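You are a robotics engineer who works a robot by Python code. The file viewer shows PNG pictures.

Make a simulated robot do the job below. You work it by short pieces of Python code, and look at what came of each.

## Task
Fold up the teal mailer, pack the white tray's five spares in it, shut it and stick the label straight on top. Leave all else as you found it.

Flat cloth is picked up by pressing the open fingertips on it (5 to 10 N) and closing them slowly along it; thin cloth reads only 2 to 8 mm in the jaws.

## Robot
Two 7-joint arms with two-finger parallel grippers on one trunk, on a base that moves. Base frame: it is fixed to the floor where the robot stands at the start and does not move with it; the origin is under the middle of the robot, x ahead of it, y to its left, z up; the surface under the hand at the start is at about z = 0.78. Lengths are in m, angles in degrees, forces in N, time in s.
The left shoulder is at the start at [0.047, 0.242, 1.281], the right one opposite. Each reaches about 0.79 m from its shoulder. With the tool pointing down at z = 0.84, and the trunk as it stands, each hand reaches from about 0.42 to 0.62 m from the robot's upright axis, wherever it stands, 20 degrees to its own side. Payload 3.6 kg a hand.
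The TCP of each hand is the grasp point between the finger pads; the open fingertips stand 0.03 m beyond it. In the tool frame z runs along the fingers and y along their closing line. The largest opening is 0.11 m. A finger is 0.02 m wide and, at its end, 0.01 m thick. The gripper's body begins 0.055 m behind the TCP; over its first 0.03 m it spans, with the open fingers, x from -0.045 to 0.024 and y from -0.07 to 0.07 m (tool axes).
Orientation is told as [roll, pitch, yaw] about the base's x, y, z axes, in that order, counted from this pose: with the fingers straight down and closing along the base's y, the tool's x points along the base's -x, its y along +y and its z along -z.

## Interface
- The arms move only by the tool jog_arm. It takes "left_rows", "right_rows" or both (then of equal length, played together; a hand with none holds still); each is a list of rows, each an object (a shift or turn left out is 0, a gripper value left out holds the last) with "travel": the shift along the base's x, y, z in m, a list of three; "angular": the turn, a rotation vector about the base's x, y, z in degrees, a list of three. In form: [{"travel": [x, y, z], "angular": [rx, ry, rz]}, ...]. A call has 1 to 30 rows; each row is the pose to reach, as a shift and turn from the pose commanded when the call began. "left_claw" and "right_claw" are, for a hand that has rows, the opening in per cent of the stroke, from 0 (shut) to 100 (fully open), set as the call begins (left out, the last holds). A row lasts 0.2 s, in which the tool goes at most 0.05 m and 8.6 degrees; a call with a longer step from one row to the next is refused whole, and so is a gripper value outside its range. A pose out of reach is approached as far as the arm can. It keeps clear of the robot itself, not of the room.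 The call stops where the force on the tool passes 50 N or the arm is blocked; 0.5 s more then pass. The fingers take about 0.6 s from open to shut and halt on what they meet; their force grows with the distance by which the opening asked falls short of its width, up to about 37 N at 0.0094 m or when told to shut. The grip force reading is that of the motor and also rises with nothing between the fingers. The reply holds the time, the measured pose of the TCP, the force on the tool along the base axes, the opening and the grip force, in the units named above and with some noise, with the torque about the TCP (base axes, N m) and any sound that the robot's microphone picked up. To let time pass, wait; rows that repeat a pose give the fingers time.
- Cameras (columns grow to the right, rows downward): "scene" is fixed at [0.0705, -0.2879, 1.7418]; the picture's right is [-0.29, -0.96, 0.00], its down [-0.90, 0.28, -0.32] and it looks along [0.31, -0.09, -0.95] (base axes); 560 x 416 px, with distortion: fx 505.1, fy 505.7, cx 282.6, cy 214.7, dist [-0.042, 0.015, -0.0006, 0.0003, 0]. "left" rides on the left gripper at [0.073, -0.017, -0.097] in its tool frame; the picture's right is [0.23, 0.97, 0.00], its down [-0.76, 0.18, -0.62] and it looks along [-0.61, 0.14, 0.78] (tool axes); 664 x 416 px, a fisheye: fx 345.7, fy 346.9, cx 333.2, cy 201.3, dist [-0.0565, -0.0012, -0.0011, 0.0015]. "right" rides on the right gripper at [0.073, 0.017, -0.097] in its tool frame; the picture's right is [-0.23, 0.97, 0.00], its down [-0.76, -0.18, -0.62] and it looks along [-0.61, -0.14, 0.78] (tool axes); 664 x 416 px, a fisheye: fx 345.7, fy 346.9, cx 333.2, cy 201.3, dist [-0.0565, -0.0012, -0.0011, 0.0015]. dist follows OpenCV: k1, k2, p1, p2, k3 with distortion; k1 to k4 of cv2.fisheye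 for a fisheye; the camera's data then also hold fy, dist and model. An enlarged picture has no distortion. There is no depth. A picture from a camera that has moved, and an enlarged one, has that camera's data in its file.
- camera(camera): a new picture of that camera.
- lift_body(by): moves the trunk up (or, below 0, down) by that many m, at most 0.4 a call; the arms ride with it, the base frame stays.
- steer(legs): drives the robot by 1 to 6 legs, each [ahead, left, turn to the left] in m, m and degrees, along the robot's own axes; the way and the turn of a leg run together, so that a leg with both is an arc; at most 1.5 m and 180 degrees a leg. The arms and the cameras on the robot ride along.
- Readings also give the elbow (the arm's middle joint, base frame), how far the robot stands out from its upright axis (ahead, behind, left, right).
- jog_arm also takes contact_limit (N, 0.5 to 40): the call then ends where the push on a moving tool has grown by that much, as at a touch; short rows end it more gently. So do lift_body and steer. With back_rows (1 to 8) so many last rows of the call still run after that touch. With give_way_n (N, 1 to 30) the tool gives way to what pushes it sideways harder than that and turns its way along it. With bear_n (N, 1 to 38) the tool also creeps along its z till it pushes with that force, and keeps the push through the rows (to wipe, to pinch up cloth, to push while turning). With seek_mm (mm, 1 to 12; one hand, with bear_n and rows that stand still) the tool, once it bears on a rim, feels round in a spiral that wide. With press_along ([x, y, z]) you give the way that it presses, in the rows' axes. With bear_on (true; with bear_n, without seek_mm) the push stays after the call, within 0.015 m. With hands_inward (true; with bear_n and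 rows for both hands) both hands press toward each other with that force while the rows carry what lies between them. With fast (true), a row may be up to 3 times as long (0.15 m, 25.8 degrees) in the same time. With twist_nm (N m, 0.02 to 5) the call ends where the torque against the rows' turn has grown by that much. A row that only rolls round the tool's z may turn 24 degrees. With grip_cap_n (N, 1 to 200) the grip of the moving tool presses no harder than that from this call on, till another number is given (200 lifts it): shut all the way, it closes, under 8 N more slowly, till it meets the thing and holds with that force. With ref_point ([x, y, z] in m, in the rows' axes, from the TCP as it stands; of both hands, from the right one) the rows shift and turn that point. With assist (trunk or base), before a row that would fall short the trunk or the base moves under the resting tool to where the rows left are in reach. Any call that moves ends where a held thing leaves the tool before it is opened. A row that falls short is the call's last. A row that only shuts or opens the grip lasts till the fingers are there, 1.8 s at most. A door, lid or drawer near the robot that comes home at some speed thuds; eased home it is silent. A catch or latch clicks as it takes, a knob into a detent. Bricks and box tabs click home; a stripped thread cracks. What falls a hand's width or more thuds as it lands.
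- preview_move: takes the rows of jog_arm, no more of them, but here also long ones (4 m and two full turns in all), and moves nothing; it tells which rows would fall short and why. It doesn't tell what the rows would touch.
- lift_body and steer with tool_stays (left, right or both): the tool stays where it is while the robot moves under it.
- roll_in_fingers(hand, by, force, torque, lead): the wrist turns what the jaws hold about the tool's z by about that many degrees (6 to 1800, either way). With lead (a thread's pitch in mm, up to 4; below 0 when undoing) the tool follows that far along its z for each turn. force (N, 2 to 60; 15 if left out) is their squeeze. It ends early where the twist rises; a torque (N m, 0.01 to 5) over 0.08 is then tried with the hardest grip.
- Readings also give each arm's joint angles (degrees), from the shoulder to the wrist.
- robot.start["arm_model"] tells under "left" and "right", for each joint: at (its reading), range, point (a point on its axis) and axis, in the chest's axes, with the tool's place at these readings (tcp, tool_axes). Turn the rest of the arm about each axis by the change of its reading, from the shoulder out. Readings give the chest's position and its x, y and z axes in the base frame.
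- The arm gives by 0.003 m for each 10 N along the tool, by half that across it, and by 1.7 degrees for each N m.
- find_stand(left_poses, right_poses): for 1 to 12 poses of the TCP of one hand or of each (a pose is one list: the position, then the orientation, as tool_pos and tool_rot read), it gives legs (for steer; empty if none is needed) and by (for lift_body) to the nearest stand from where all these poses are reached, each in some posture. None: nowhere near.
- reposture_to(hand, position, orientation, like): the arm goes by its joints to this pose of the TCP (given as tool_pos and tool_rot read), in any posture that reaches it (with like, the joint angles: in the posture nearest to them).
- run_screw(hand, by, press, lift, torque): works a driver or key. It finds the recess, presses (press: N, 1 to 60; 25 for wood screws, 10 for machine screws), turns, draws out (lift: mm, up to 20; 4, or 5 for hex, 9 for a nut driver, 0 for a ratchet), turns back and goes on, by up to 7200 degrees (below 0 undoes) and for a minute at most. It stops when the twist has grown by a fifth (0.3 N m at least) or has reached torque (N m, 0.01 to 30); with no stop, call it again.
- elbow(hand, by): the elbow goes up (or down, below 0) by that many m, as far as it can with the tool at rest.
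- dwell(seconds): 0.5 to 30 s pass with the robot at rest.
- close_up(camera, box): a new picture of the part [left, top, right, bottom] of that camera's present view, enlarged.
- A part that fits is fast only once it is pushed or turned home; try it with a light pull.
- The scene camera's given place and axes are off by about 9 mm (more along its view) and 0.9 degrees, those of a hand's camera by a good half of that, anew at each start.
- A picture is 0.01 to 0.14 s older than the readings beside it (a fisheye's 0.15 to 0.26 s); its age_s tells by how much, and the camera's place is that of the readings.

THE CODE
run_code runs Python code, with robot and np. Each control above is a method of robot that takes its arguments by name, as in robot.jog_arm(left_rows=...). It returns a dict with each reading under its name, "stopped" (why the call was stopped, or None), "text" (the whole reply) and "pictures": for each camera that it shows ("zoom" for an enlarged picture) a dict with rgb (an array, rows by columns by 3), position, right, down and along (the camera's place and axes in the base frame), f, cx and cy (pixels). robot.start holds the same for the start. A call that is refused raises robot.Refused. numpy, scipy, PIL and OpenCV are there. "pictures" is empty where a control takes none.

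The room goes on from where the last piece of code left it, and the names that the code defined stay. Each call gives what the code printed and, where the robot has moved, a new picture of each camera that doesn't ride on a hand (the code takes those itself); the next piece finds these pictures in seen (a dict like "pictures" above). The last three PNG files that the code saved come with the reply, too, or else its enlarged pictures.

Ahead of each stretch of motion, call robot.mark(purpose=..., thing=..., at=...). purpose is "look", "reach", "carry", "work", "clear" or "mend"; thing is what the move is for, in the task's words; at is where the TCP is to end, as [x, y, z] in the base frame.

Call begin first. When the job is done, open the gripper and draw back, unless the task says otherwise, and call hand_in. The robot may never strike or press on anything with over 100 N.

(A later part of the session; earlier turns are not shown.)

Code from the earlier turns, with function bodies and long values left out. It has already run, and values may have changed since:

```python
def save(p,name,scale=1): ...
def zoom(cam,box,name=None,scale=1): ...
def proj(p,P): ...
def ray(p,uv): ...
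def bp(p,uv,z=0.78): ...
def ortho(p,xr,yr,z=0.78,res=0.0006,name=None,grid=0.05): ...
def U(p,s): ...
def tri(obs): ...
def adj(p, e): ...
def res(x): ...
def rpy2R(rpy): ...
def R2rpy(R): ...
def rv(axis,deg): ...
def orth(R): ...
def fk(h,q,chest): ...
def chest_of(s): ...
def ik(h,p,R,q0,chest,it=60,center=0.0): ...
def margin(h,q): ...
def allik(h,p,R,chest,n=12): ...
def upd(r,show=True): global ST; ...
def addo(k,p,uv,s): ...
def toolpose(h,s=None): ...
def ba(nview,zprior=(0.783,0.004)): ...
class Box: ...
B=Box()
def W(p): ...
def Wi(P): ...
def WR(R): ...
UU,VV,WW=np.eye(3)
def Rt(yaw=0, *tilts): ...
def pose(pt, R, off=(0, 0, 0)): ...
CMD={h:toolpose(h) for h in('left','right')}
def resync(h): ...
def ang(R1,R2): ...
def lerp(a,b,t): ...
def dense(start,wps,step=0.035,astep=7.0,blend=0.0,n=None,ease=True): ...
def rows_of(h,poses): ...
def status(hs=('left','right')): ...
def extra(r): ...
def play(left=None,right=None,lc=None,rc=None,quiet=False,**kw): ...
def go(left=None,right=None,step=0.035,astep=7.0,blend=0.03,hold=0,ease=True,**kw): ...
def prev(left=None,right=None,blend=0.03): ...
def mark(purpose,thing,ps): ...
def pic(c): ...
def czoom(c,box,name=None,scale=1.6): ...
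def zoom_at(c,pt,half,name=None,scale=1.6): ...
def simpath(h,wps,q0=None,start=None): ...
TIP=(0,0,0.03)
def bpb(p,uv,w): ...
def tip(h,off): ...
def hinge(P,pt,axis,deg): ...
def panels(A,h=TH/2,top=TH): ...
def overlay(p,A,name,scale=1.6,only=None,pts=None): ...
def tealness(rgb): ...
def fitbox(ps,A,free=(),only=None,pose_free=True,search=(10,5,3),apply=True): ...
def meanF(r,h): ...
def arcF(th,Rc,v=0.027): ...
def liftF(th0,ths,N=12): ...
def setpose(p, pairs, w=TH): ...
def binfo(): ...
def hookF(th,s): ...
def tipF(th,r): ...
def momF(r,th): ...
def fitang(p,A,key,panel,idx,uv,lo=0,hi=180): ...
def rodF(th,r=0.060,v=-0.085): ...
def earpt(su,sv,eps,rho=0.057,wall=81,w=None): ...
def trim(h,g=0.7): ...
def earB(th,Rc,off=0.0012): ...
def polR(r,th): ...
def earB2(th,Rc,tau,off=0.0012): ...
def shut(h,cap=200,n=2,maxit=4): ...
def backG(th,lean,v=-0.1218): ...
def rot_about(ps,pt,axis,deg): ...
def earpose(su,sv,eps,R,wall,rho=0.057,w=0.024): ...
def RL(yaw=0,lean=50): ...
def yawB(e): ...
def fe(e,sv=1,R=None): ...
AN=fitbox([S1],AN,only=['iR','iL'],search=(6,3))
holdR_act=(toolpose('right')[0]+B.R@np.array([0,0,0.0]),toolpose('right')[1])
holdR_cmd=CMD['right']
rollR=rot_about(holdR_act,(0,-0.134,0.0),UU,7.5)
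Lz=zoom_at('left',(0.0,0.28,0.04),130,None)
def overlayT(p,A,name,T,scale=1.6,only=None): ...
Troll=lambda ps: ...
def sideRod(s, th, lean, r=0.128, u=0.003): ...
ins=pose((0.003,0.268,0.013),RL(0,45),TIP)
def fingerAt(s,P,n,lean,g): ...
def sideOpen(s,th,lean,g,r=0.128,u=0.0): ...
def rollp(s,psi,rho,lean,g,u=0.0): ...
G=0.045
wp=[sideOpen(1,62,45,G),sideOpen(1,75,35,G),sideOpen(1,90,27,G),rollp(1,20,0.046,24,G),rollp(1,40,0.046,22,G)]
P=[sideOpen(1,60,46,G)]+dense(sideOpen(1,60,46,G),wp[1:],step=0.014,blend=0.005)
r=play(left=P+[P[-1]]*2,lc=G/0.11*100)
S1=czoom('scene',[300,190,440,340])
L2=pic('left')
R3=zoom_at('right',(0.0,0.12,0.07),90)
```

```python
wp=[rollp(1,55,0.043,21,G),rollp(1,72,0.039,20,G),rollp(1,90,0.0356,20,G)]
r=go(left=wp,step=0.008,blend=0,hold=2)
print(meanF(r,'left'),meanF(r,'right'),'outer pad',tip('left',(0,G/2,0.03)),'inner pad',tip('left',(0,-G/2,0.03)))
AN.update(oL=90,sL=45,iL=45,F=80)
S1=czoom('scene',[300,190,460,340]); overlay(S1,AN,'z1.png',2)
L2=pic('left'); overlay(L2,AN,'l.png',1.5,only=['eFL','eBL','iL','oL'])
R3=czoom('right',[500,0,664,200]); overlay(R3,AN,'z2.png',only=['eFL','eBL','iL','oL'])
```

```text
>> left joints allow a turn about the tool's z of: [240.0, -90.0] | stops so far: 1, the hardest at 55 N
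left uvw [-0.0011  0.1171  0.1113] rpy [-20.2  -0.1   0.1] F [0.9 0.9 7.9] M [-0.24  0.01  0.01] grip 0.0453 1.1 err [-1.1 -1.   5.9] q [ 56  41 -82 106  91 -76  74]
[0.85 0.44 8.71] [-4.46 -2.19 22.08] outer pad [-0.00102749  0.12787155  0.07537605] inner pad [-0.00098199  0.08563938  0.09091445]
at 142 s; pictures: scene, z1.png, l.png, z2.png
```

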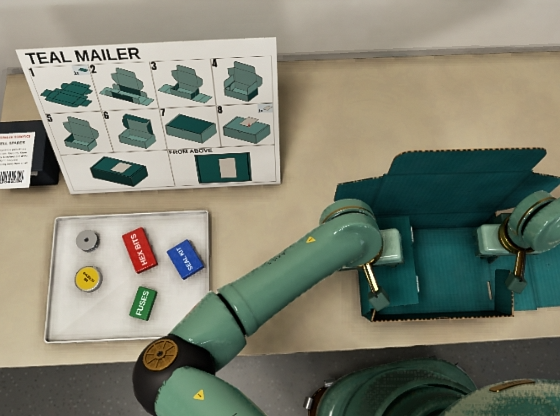

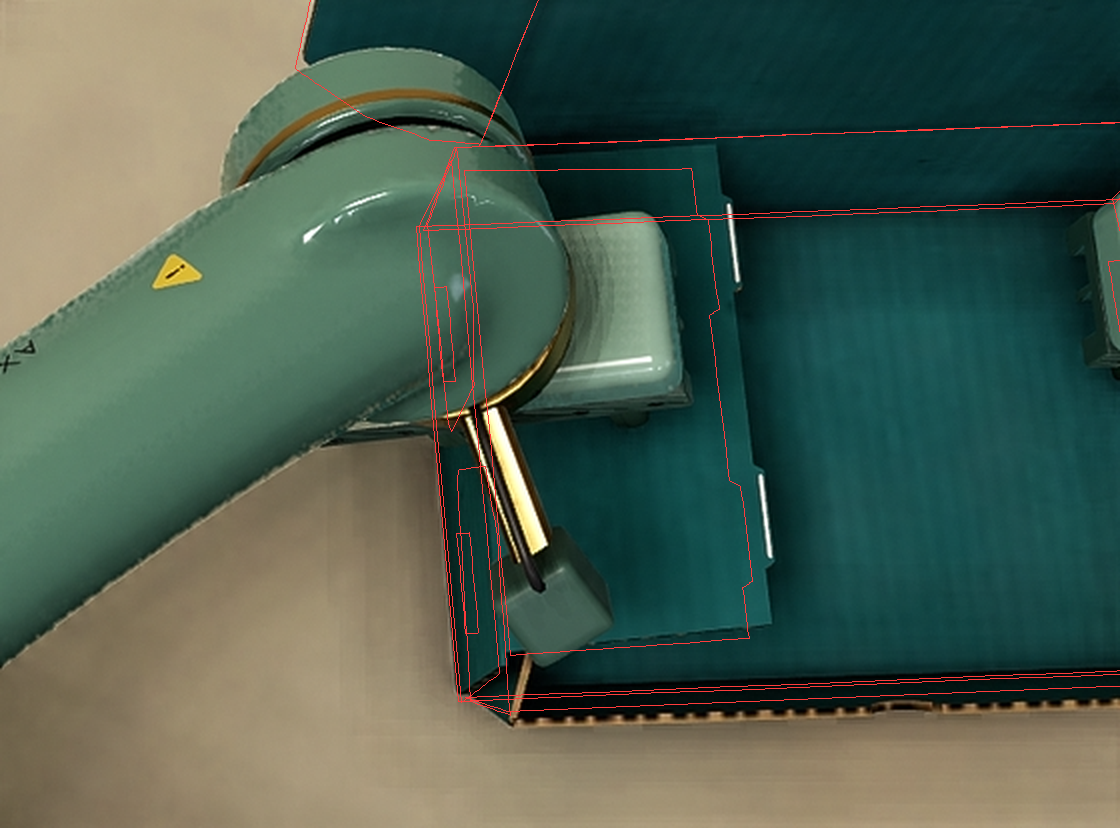

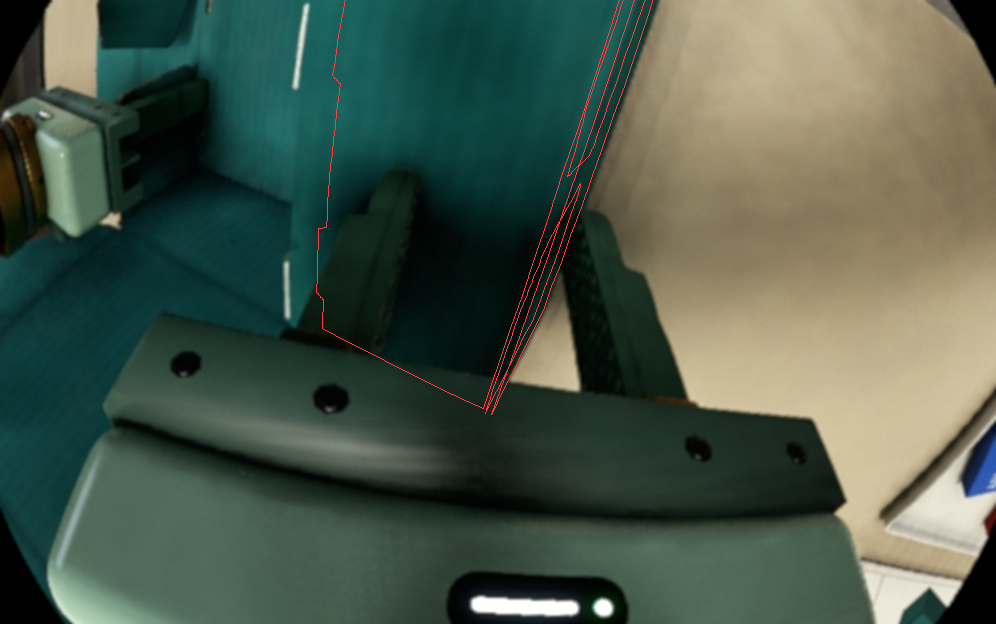

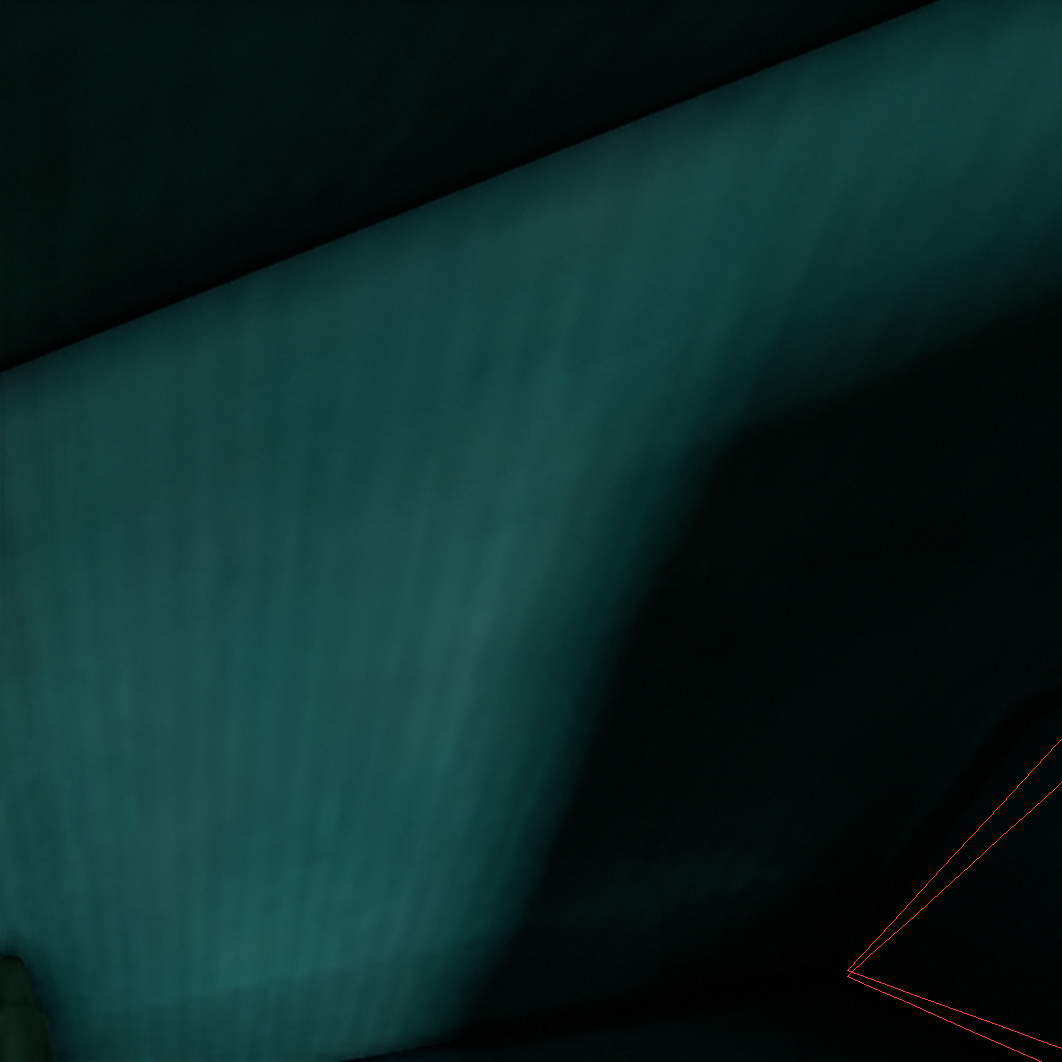

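```python
def sq(s,vo,wo,lean,g,u=0.0): return pose((u,s*vo,wo),Rt(0,(UU,-s*lean)),(0,s*g/2,0.03))
r=go(left=[sq(1,0.1295,0.06,14,G),sq(1,0.1295,0.046,7,G),sq(1,0.1295,0.036,2,G)],step=0.006,astep=3,blend=0,hold=2)
print(meanF(r,'left'),meanF(r,'right'),'outer pad',tip('left',(0,G/2,0.03)),'inner pad',tip('left',(0,-G/2,0.03)))
AN.update(oL=90,sL=68,iL=68,F=88)
S1=czoom('scene',[300,190,460,340]); overlay(S1,AN,'z1.png',2)
L2=pic('left'); overlay(L2,AN,'l.png',1.5,only=['iL','oL','slot'])
```

```text
>> left joints allow a turn about the tool's z of: [250.0, -80.0] | stops so far: 2, the hardest at 55 N | stopped in row 6 (left hand): the force on the tool passed its limit at 52 N (the readings are from after the stop); the commanded pose is now the measured one
STOPPED stopped in row 6 (left hand): the force on the tool passed its limit at 52 N (the readings are from after the stop); the commanded pose is now the measured one
left uvw [0.0035 0.1119 0.1104] rpy [-13.5  -0.1   0.1] F [0.4 1.5 6.8] M [-0.17 -0.04 -0.02] grip 0.0451 0.0 err [0.1 0.5 2. ] q [ 59  38 -85 106  89 -83  83]
[0.42 1.47 6.8 ] [ 2.55 -0.22  4.6 ] outer pad [0.00355553 0.12673608 0.07597643] inner pad [0.00361244 0.08297947 0.08648146]
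at 143 s; hardest force stop 52 N; pictures: scene, z1.png, l.png
```

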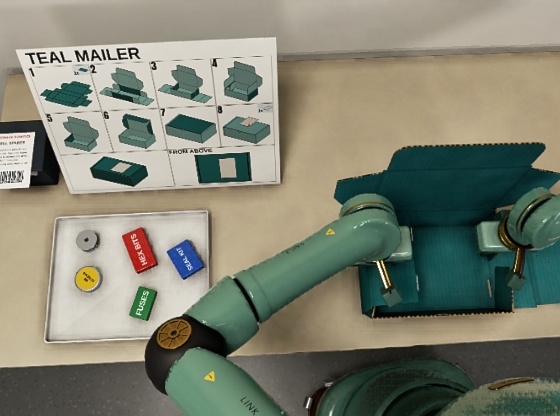

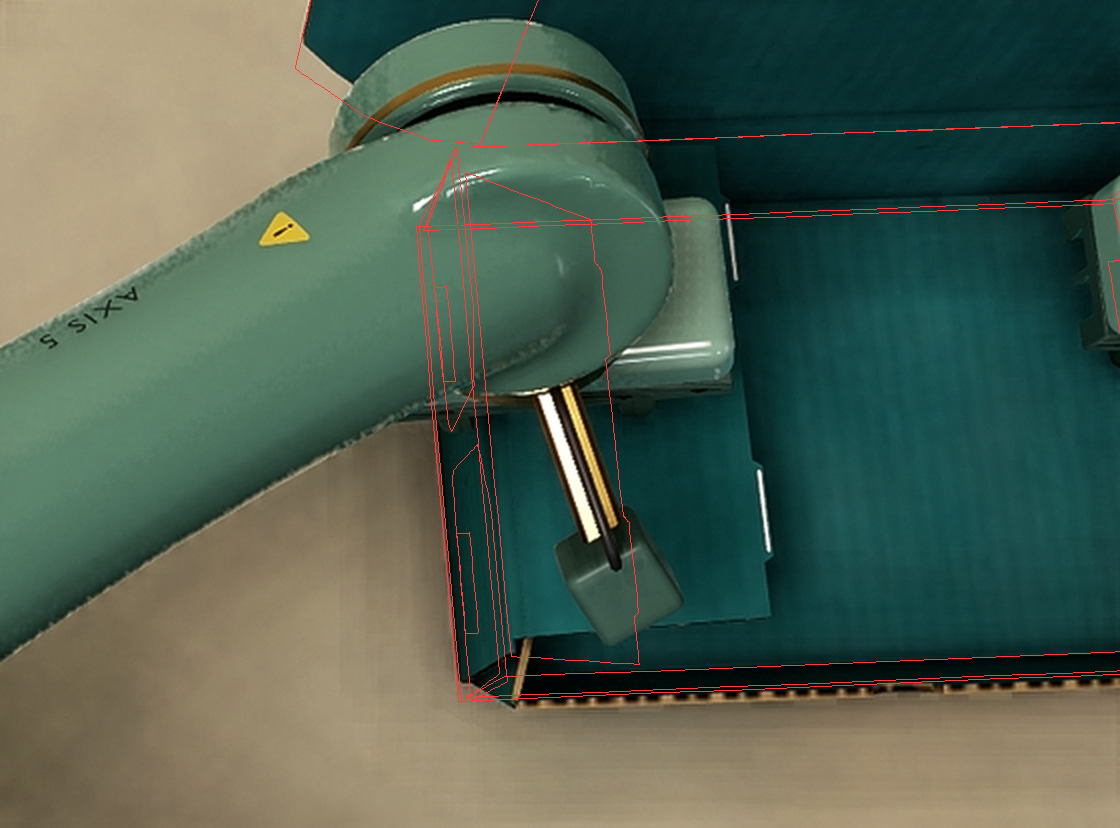

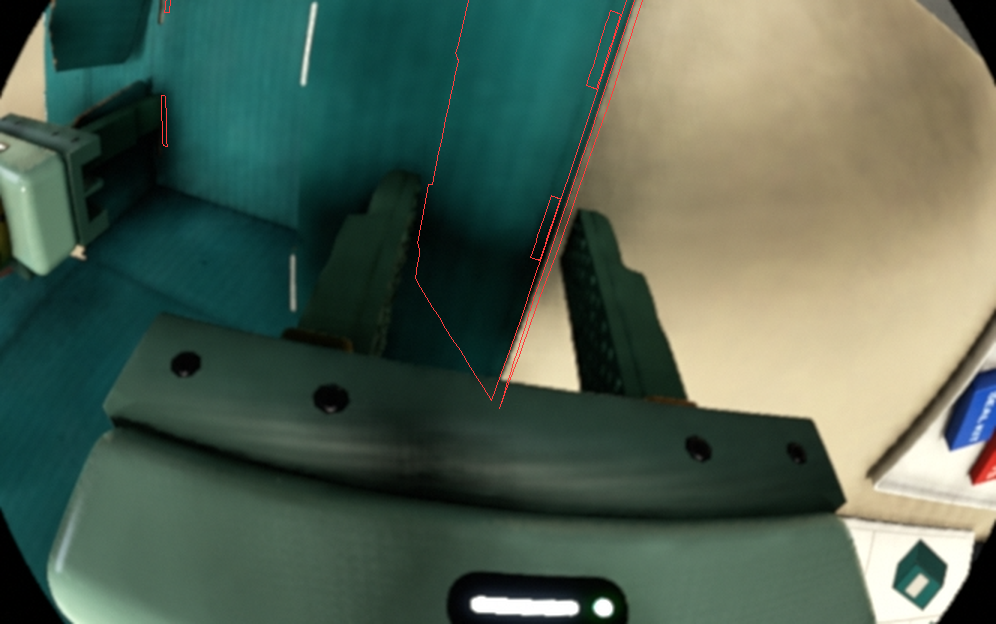

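```python
CMD['left']=toolpose('left'); CMD['right']=toolpose('right'); status()
S1=czoom('scene',[230,100,560,380])
setp=(B.o.copy(),B.R.copy())
AN.update(oL=90,sL=45,iL=43,F=80,eFL=105)
B.o=B.o+B.R@np.array([0.004,0,0])
AN=fitbox([S1],AN,only=['iR','tuck','dL','dR','lid'],free=['Bk'],search=(8,4,3)); binfo(); overlay(S1,AN,'z1.png',2)
czoom('scene',[345,275,415,335],'z2.png',2)
czoom('right',[600,60,664,260],'z3.png')
```

```text
left uvw [0.0035 0.1119 0.1104] rpy [-13.5  -0.1   0.1] F [0.4 1.5 6.8] M [-0.17 -0.04 -0.02] grip 0.0451 0.0 err [0. 0. 0.] q [ 59  38 -85 106  89 -83  83]
right uvw [ 0.0311 -0.1234  0.0328] rpy [ 0.  -0.7 -1. ] F [ 2.6 -0.2  4.6] M [-0.14 -0.09 -0.01] grip 0.0024 37.2 err [0. 0. 0.] q [  78   25 -124   98   81  -63  114]
fit du,dv(mm),dyaw [ 1.88 -1.76 -0.27] {'Bk': np.float64(85.4)} n [113] rms 1.14
box at [ 0.1916 -0.6164  0.78  ] yaw -15.97
at 143 s; pictures: z1.png, z2.png, z3.png
```

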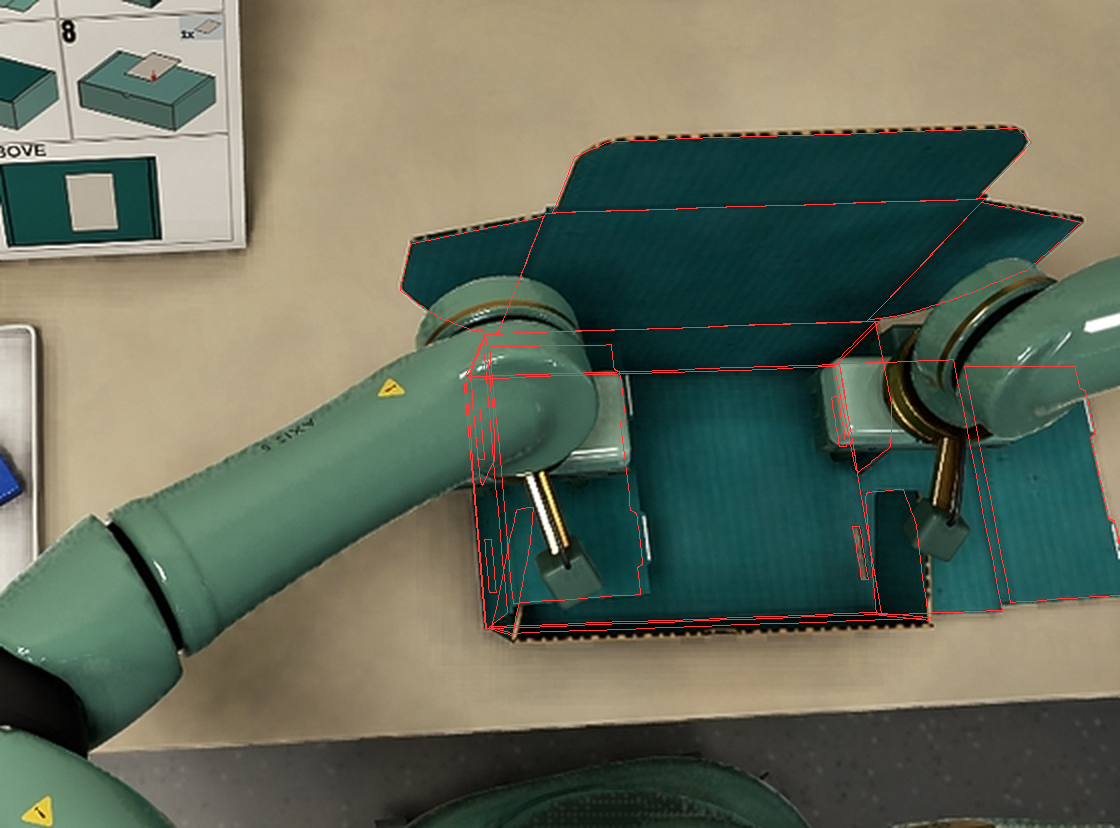

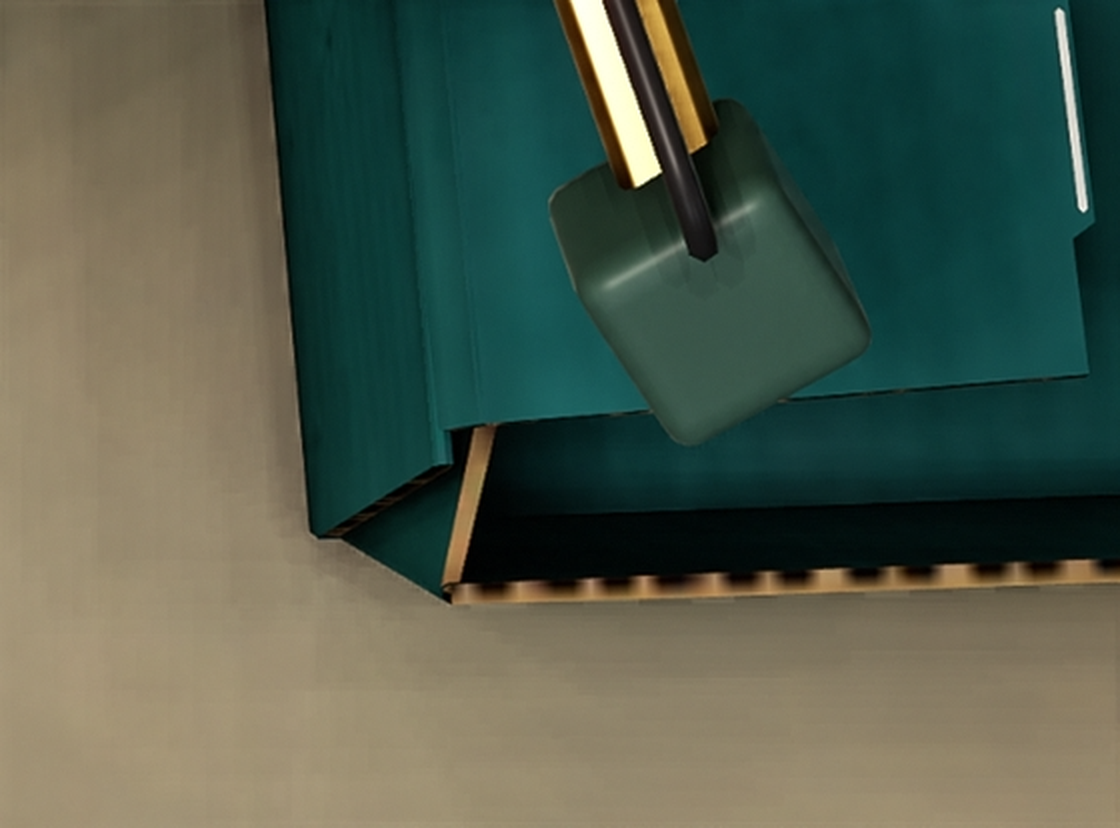

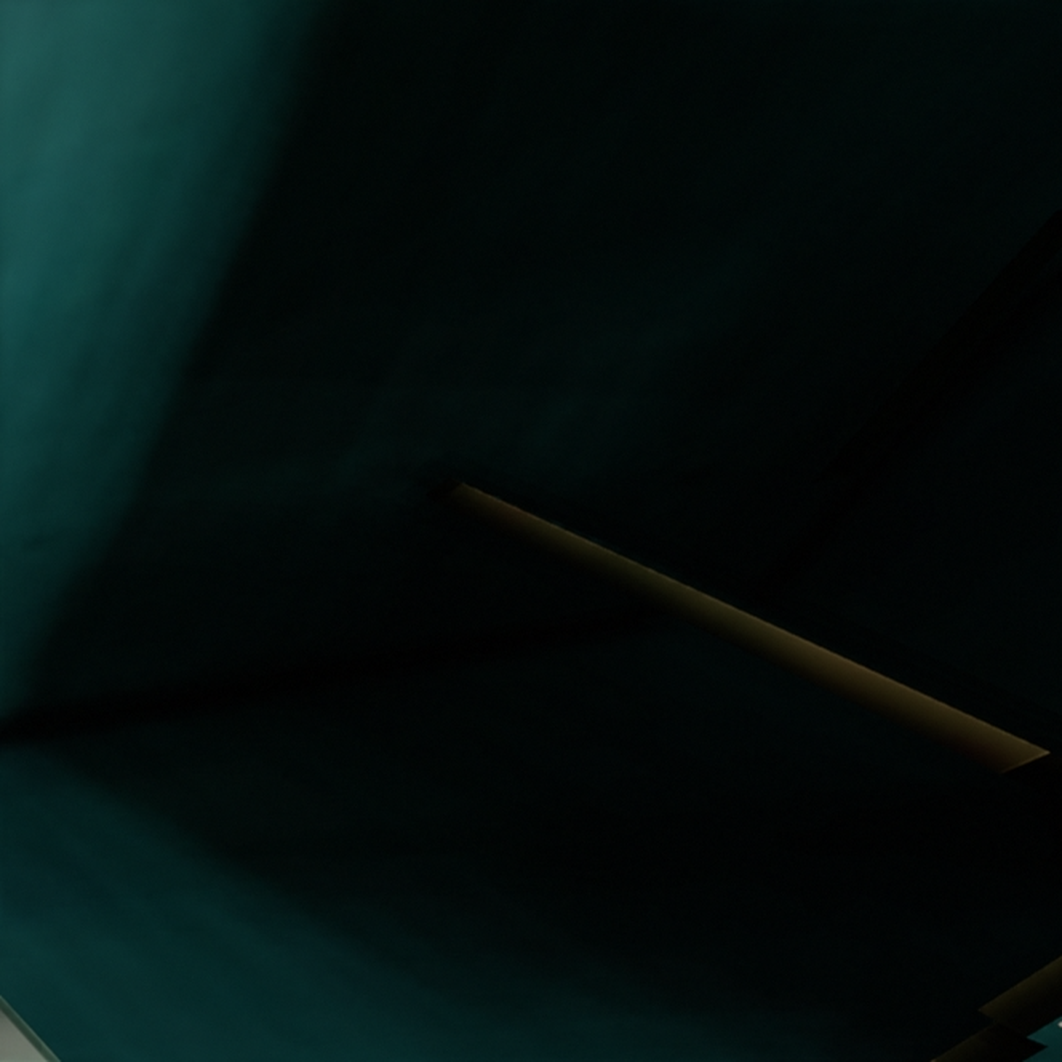

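```python
def bright(p,g=0.45):
    q=dict(p); q['rgb']=(255*(np.asarray(p['rgb'])/255.)**g).astype(np.uint8); return q
Rz=czoom('right',[600,60,664,260])
for uv,w in[((455,487),0.012),((1030,760),0.064)]: print(bpb(Rz,U(uv,1.6),w).round(4))
fitang(Rz,AN,'eBL','eBL',2,U((455,487),1.6)); fitang(Rz,AN,'eBL','eBL',3,U((1030,760),1.6))
Rz2=czoom('right',[560,0,664,416]); overlay(bright(Rz2),AN,'z3.png',only=['eBL','eFL','iL','oL'])
Sz=czoom('scene',[345,275,415,335])
for e in(105,110,115):
    Q=panels({**AN,'eFL':e})['eFL']; print(e,(proj(Sz,np.array([W(Q[5]),W(Q[5]+(Q[4]-Q[5])*0.35)]))*2).round(0))
```

```text
[0.0414 0.0554 0.012 ]
[0.0447 0.0526 0.064 ]
eBL (np.float64(5.901198206464858), np.float64(147.5))
eBL (np.float64(5.730214804234818), np.float64(148.0))
105 [[444. 570.]
 [473. 417.]]
110 [[443. 571.]
 [486. 422.]]
115 [[443. 571.]
 [498. 427.]]
at 143 s; pictures: z3.png
```

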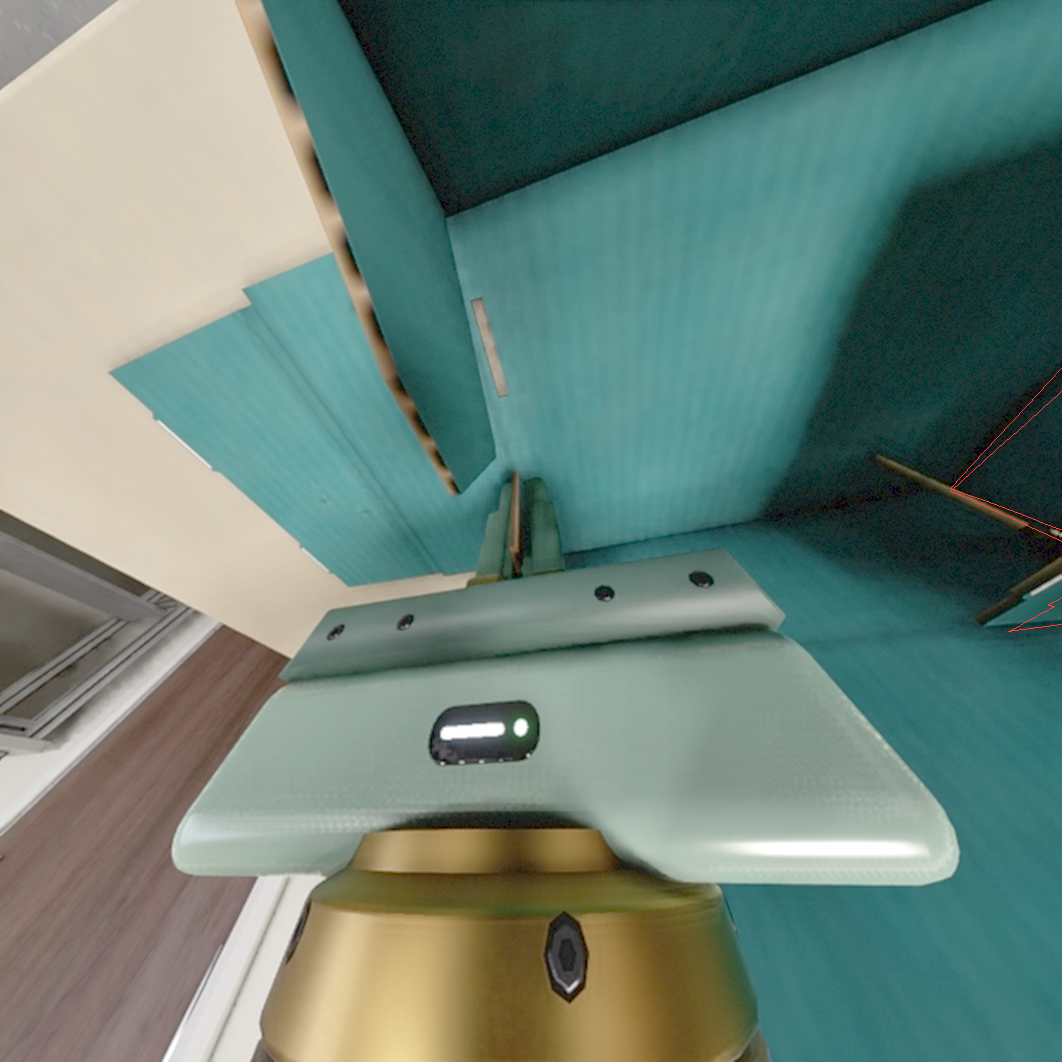

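```python
mark('mend','teal mailer (free the ears under the left side wall)',(CMD['left'][0]+B.R@np.array([0,0.013,0.009]),))
play(right=[CMD['right']]*2,bear_n=20,bear_on=True)
print('inner pad',tip('left',(0,-G/2,0.03)),'outer',tip('left',(0,G/2,0.03)))
resync('left'); a=CMD['left']
def sh(a,d): return (a[0]+B.R@np.asarray(d,float),a[1])
r=go(left=[sh(a,(0,0.006,0.002)),sh(a,(0,0.012,0.010))],step=0.005,blend=0,hold=2)
print(meanF(r,'left'),'inner pad',tip('left',(0,-G/2,0.03)),'outer',tip('left',(0,G/2,0.03)))
def lookL(A):
    Rz=czoom('right',[560,0,664,300]); overlay(bright(Rz),A,'z3.png',only=['eBL','eFL','iL','oL'])
    Sz=czoom('scene',[335,265,415,335]); overlay(bright(Sz,0.7),A,'z2.png',2,only=['eFL','F','oL']); return Rz,Sz
AN.update(oL=86,sL=75,iL=0,eFL=95,eBL=95)
Rz,Sz=lookL(AN)
```

```text
>> right joints allow a turn about the tool's z of: [60.0, -290.0] | stops so far: 2, the hardest at 55 N
right uvw [ 0.0253 -0.1205  0.0326] rpy [-0.1 -0.9 -1. ] F [ 0.1 -4.8 20.8] M [-0.13  0.5  -0.01] grip 0.0024 37.0 err [-0.  -0.7  6.2] q [  78   24 -124   98   81  -63  114]
inner pad [-0.00347955  0.08391894  0.08583128] outer [-0.00359854  0.12780059  0.07586198]
  >> left joints allow a turn about the tool's z of: [250.0, -90.0] | stops so far: 2, the hardest at 55 N
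left uvw [-0.0049  0.1252  0.1176] rpy [-12.7  -0.3   0.3] F [-1.3 -0.6  0.8] M [-0.07  0.02 -0.05] grip 0.0454 0.3 err [-0.8  1.4 -0.4] q [ 60  39 -85 107  90 -84  83]
[-0.63  0.19  1.54] inner pad [-0.00459963  0.09666637  0.09328084] outer [-0.0047539   0.14056519  0.08338789]
at 146 s; pictures: scene, z3.png, z2.png
```

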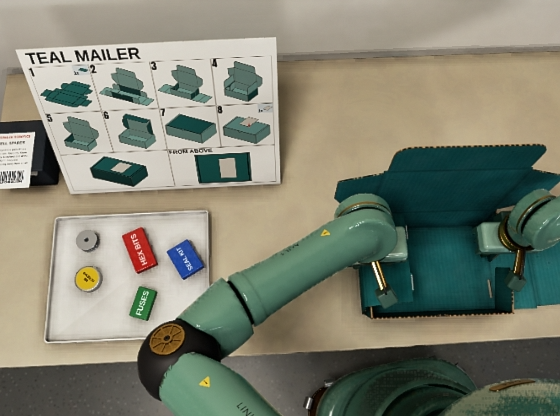

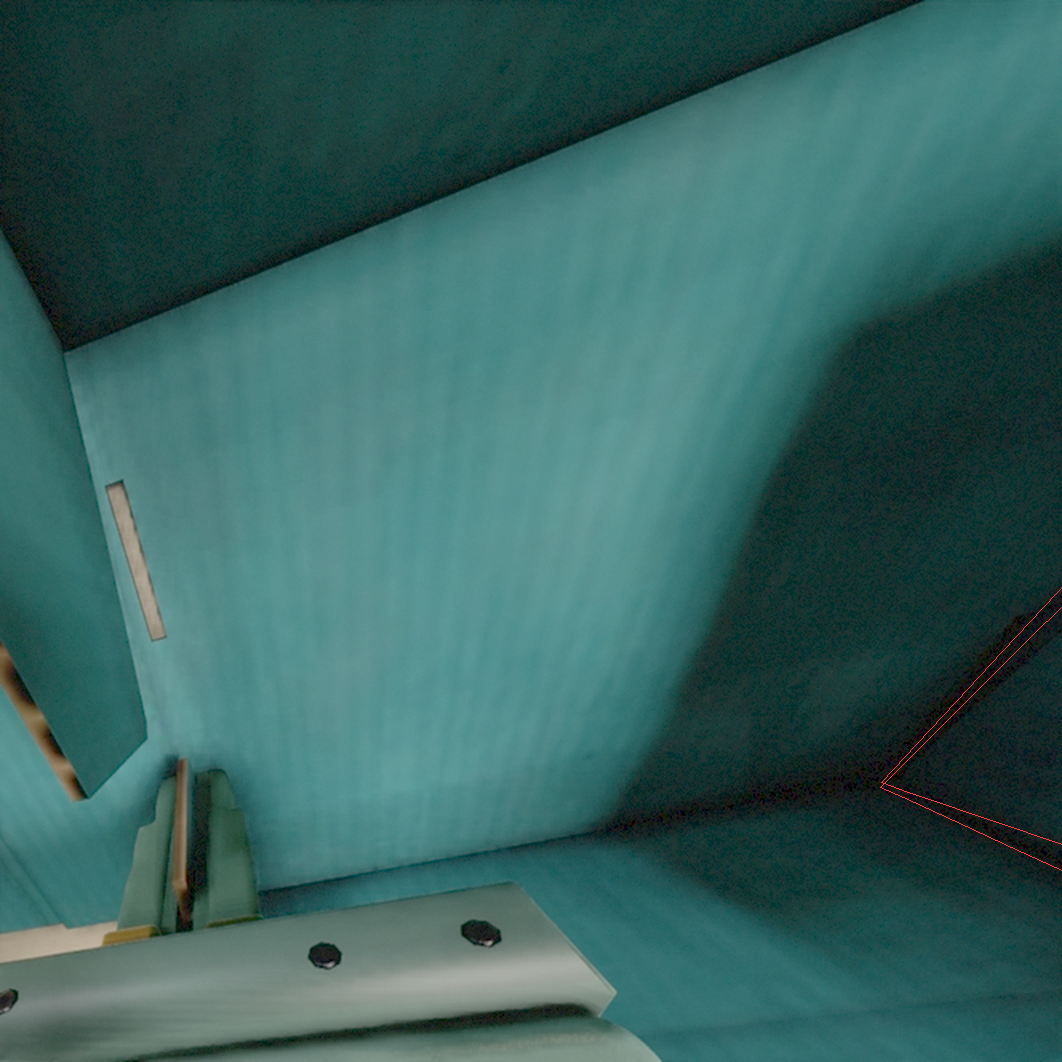

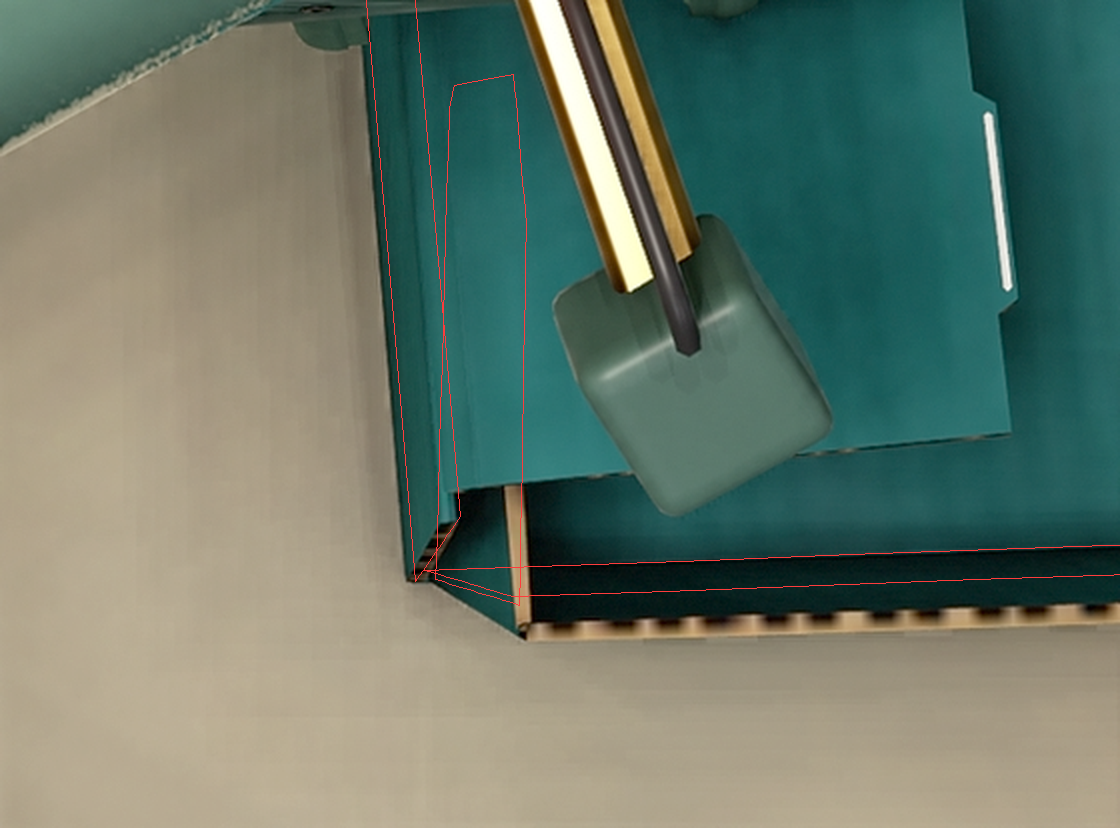

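```python
S=pic('scene'); Lp=pic('left'); Rp=pic('right')
save(S,'s.png',2) if True else None
save(bright(Lp),'l.png',2); save(bright(Rp),'r.png',2)
status(['left','right'])
```

```text
left uvw [-0.0049  0.1252  0.1176] rpy [-12.7  -0.3   0.3] F [-1.3 -0.6  0.8] M [-0.07  0.02 -0.05] grip 0.0454 0.3 err [-0.8  1.4 -0.4] q [ 60  39 -85 107  90 -84  83]
right uvw [ 0.0253 -0.1204  0.0325] rpy [ 0. -1. -1.] F [-0.5 -3.9 20. ] M [-0.12  0.02 -0.11] grip 0.0024 37.3 err [-0.1 -0.6  6.1] q [  78   24 -124   98   81  -63  114]
at 146 s; pictures: s.png, l.png, r.png
```

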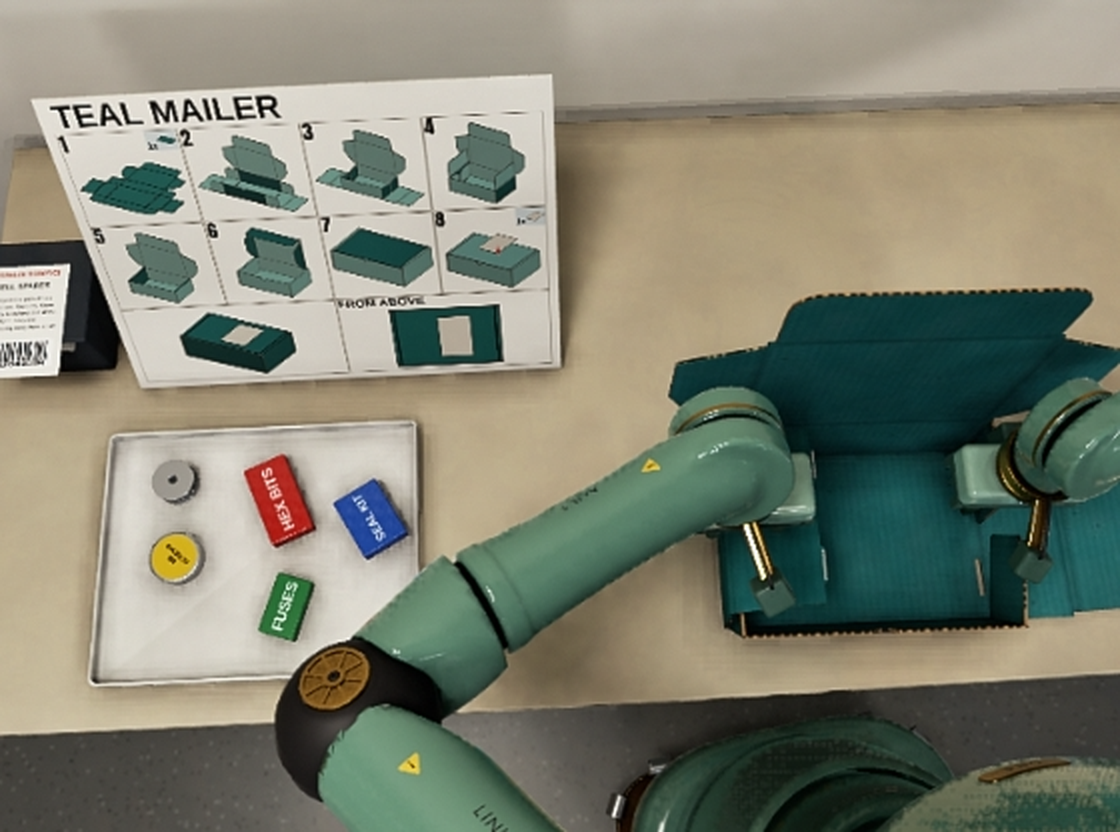

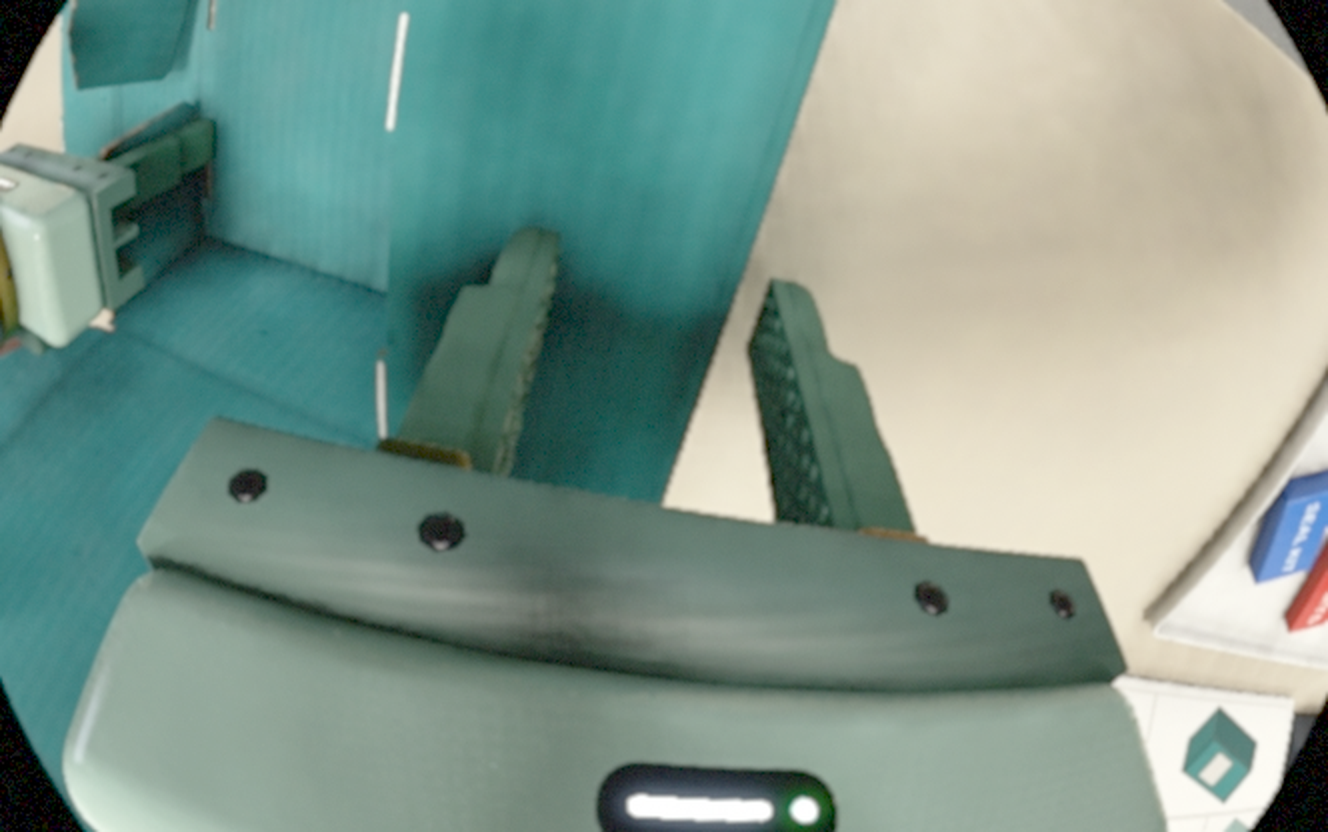

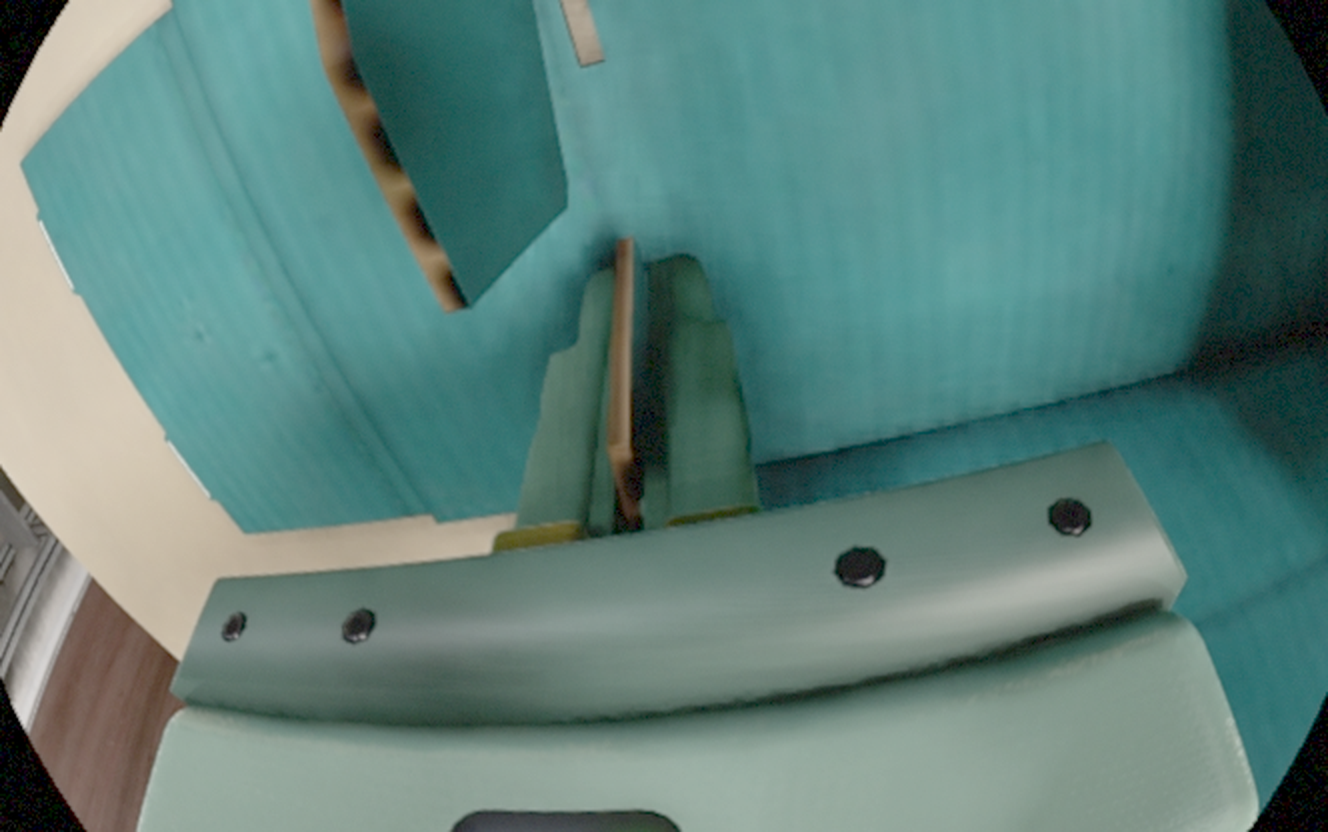

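```python
AN.update(F=75,eFL=91,eBL=91,oL=84,sL=75)
Rz,Sz=lookL(AN)
```

```text
at 146 s; pictures: z3.png, z2.png
```

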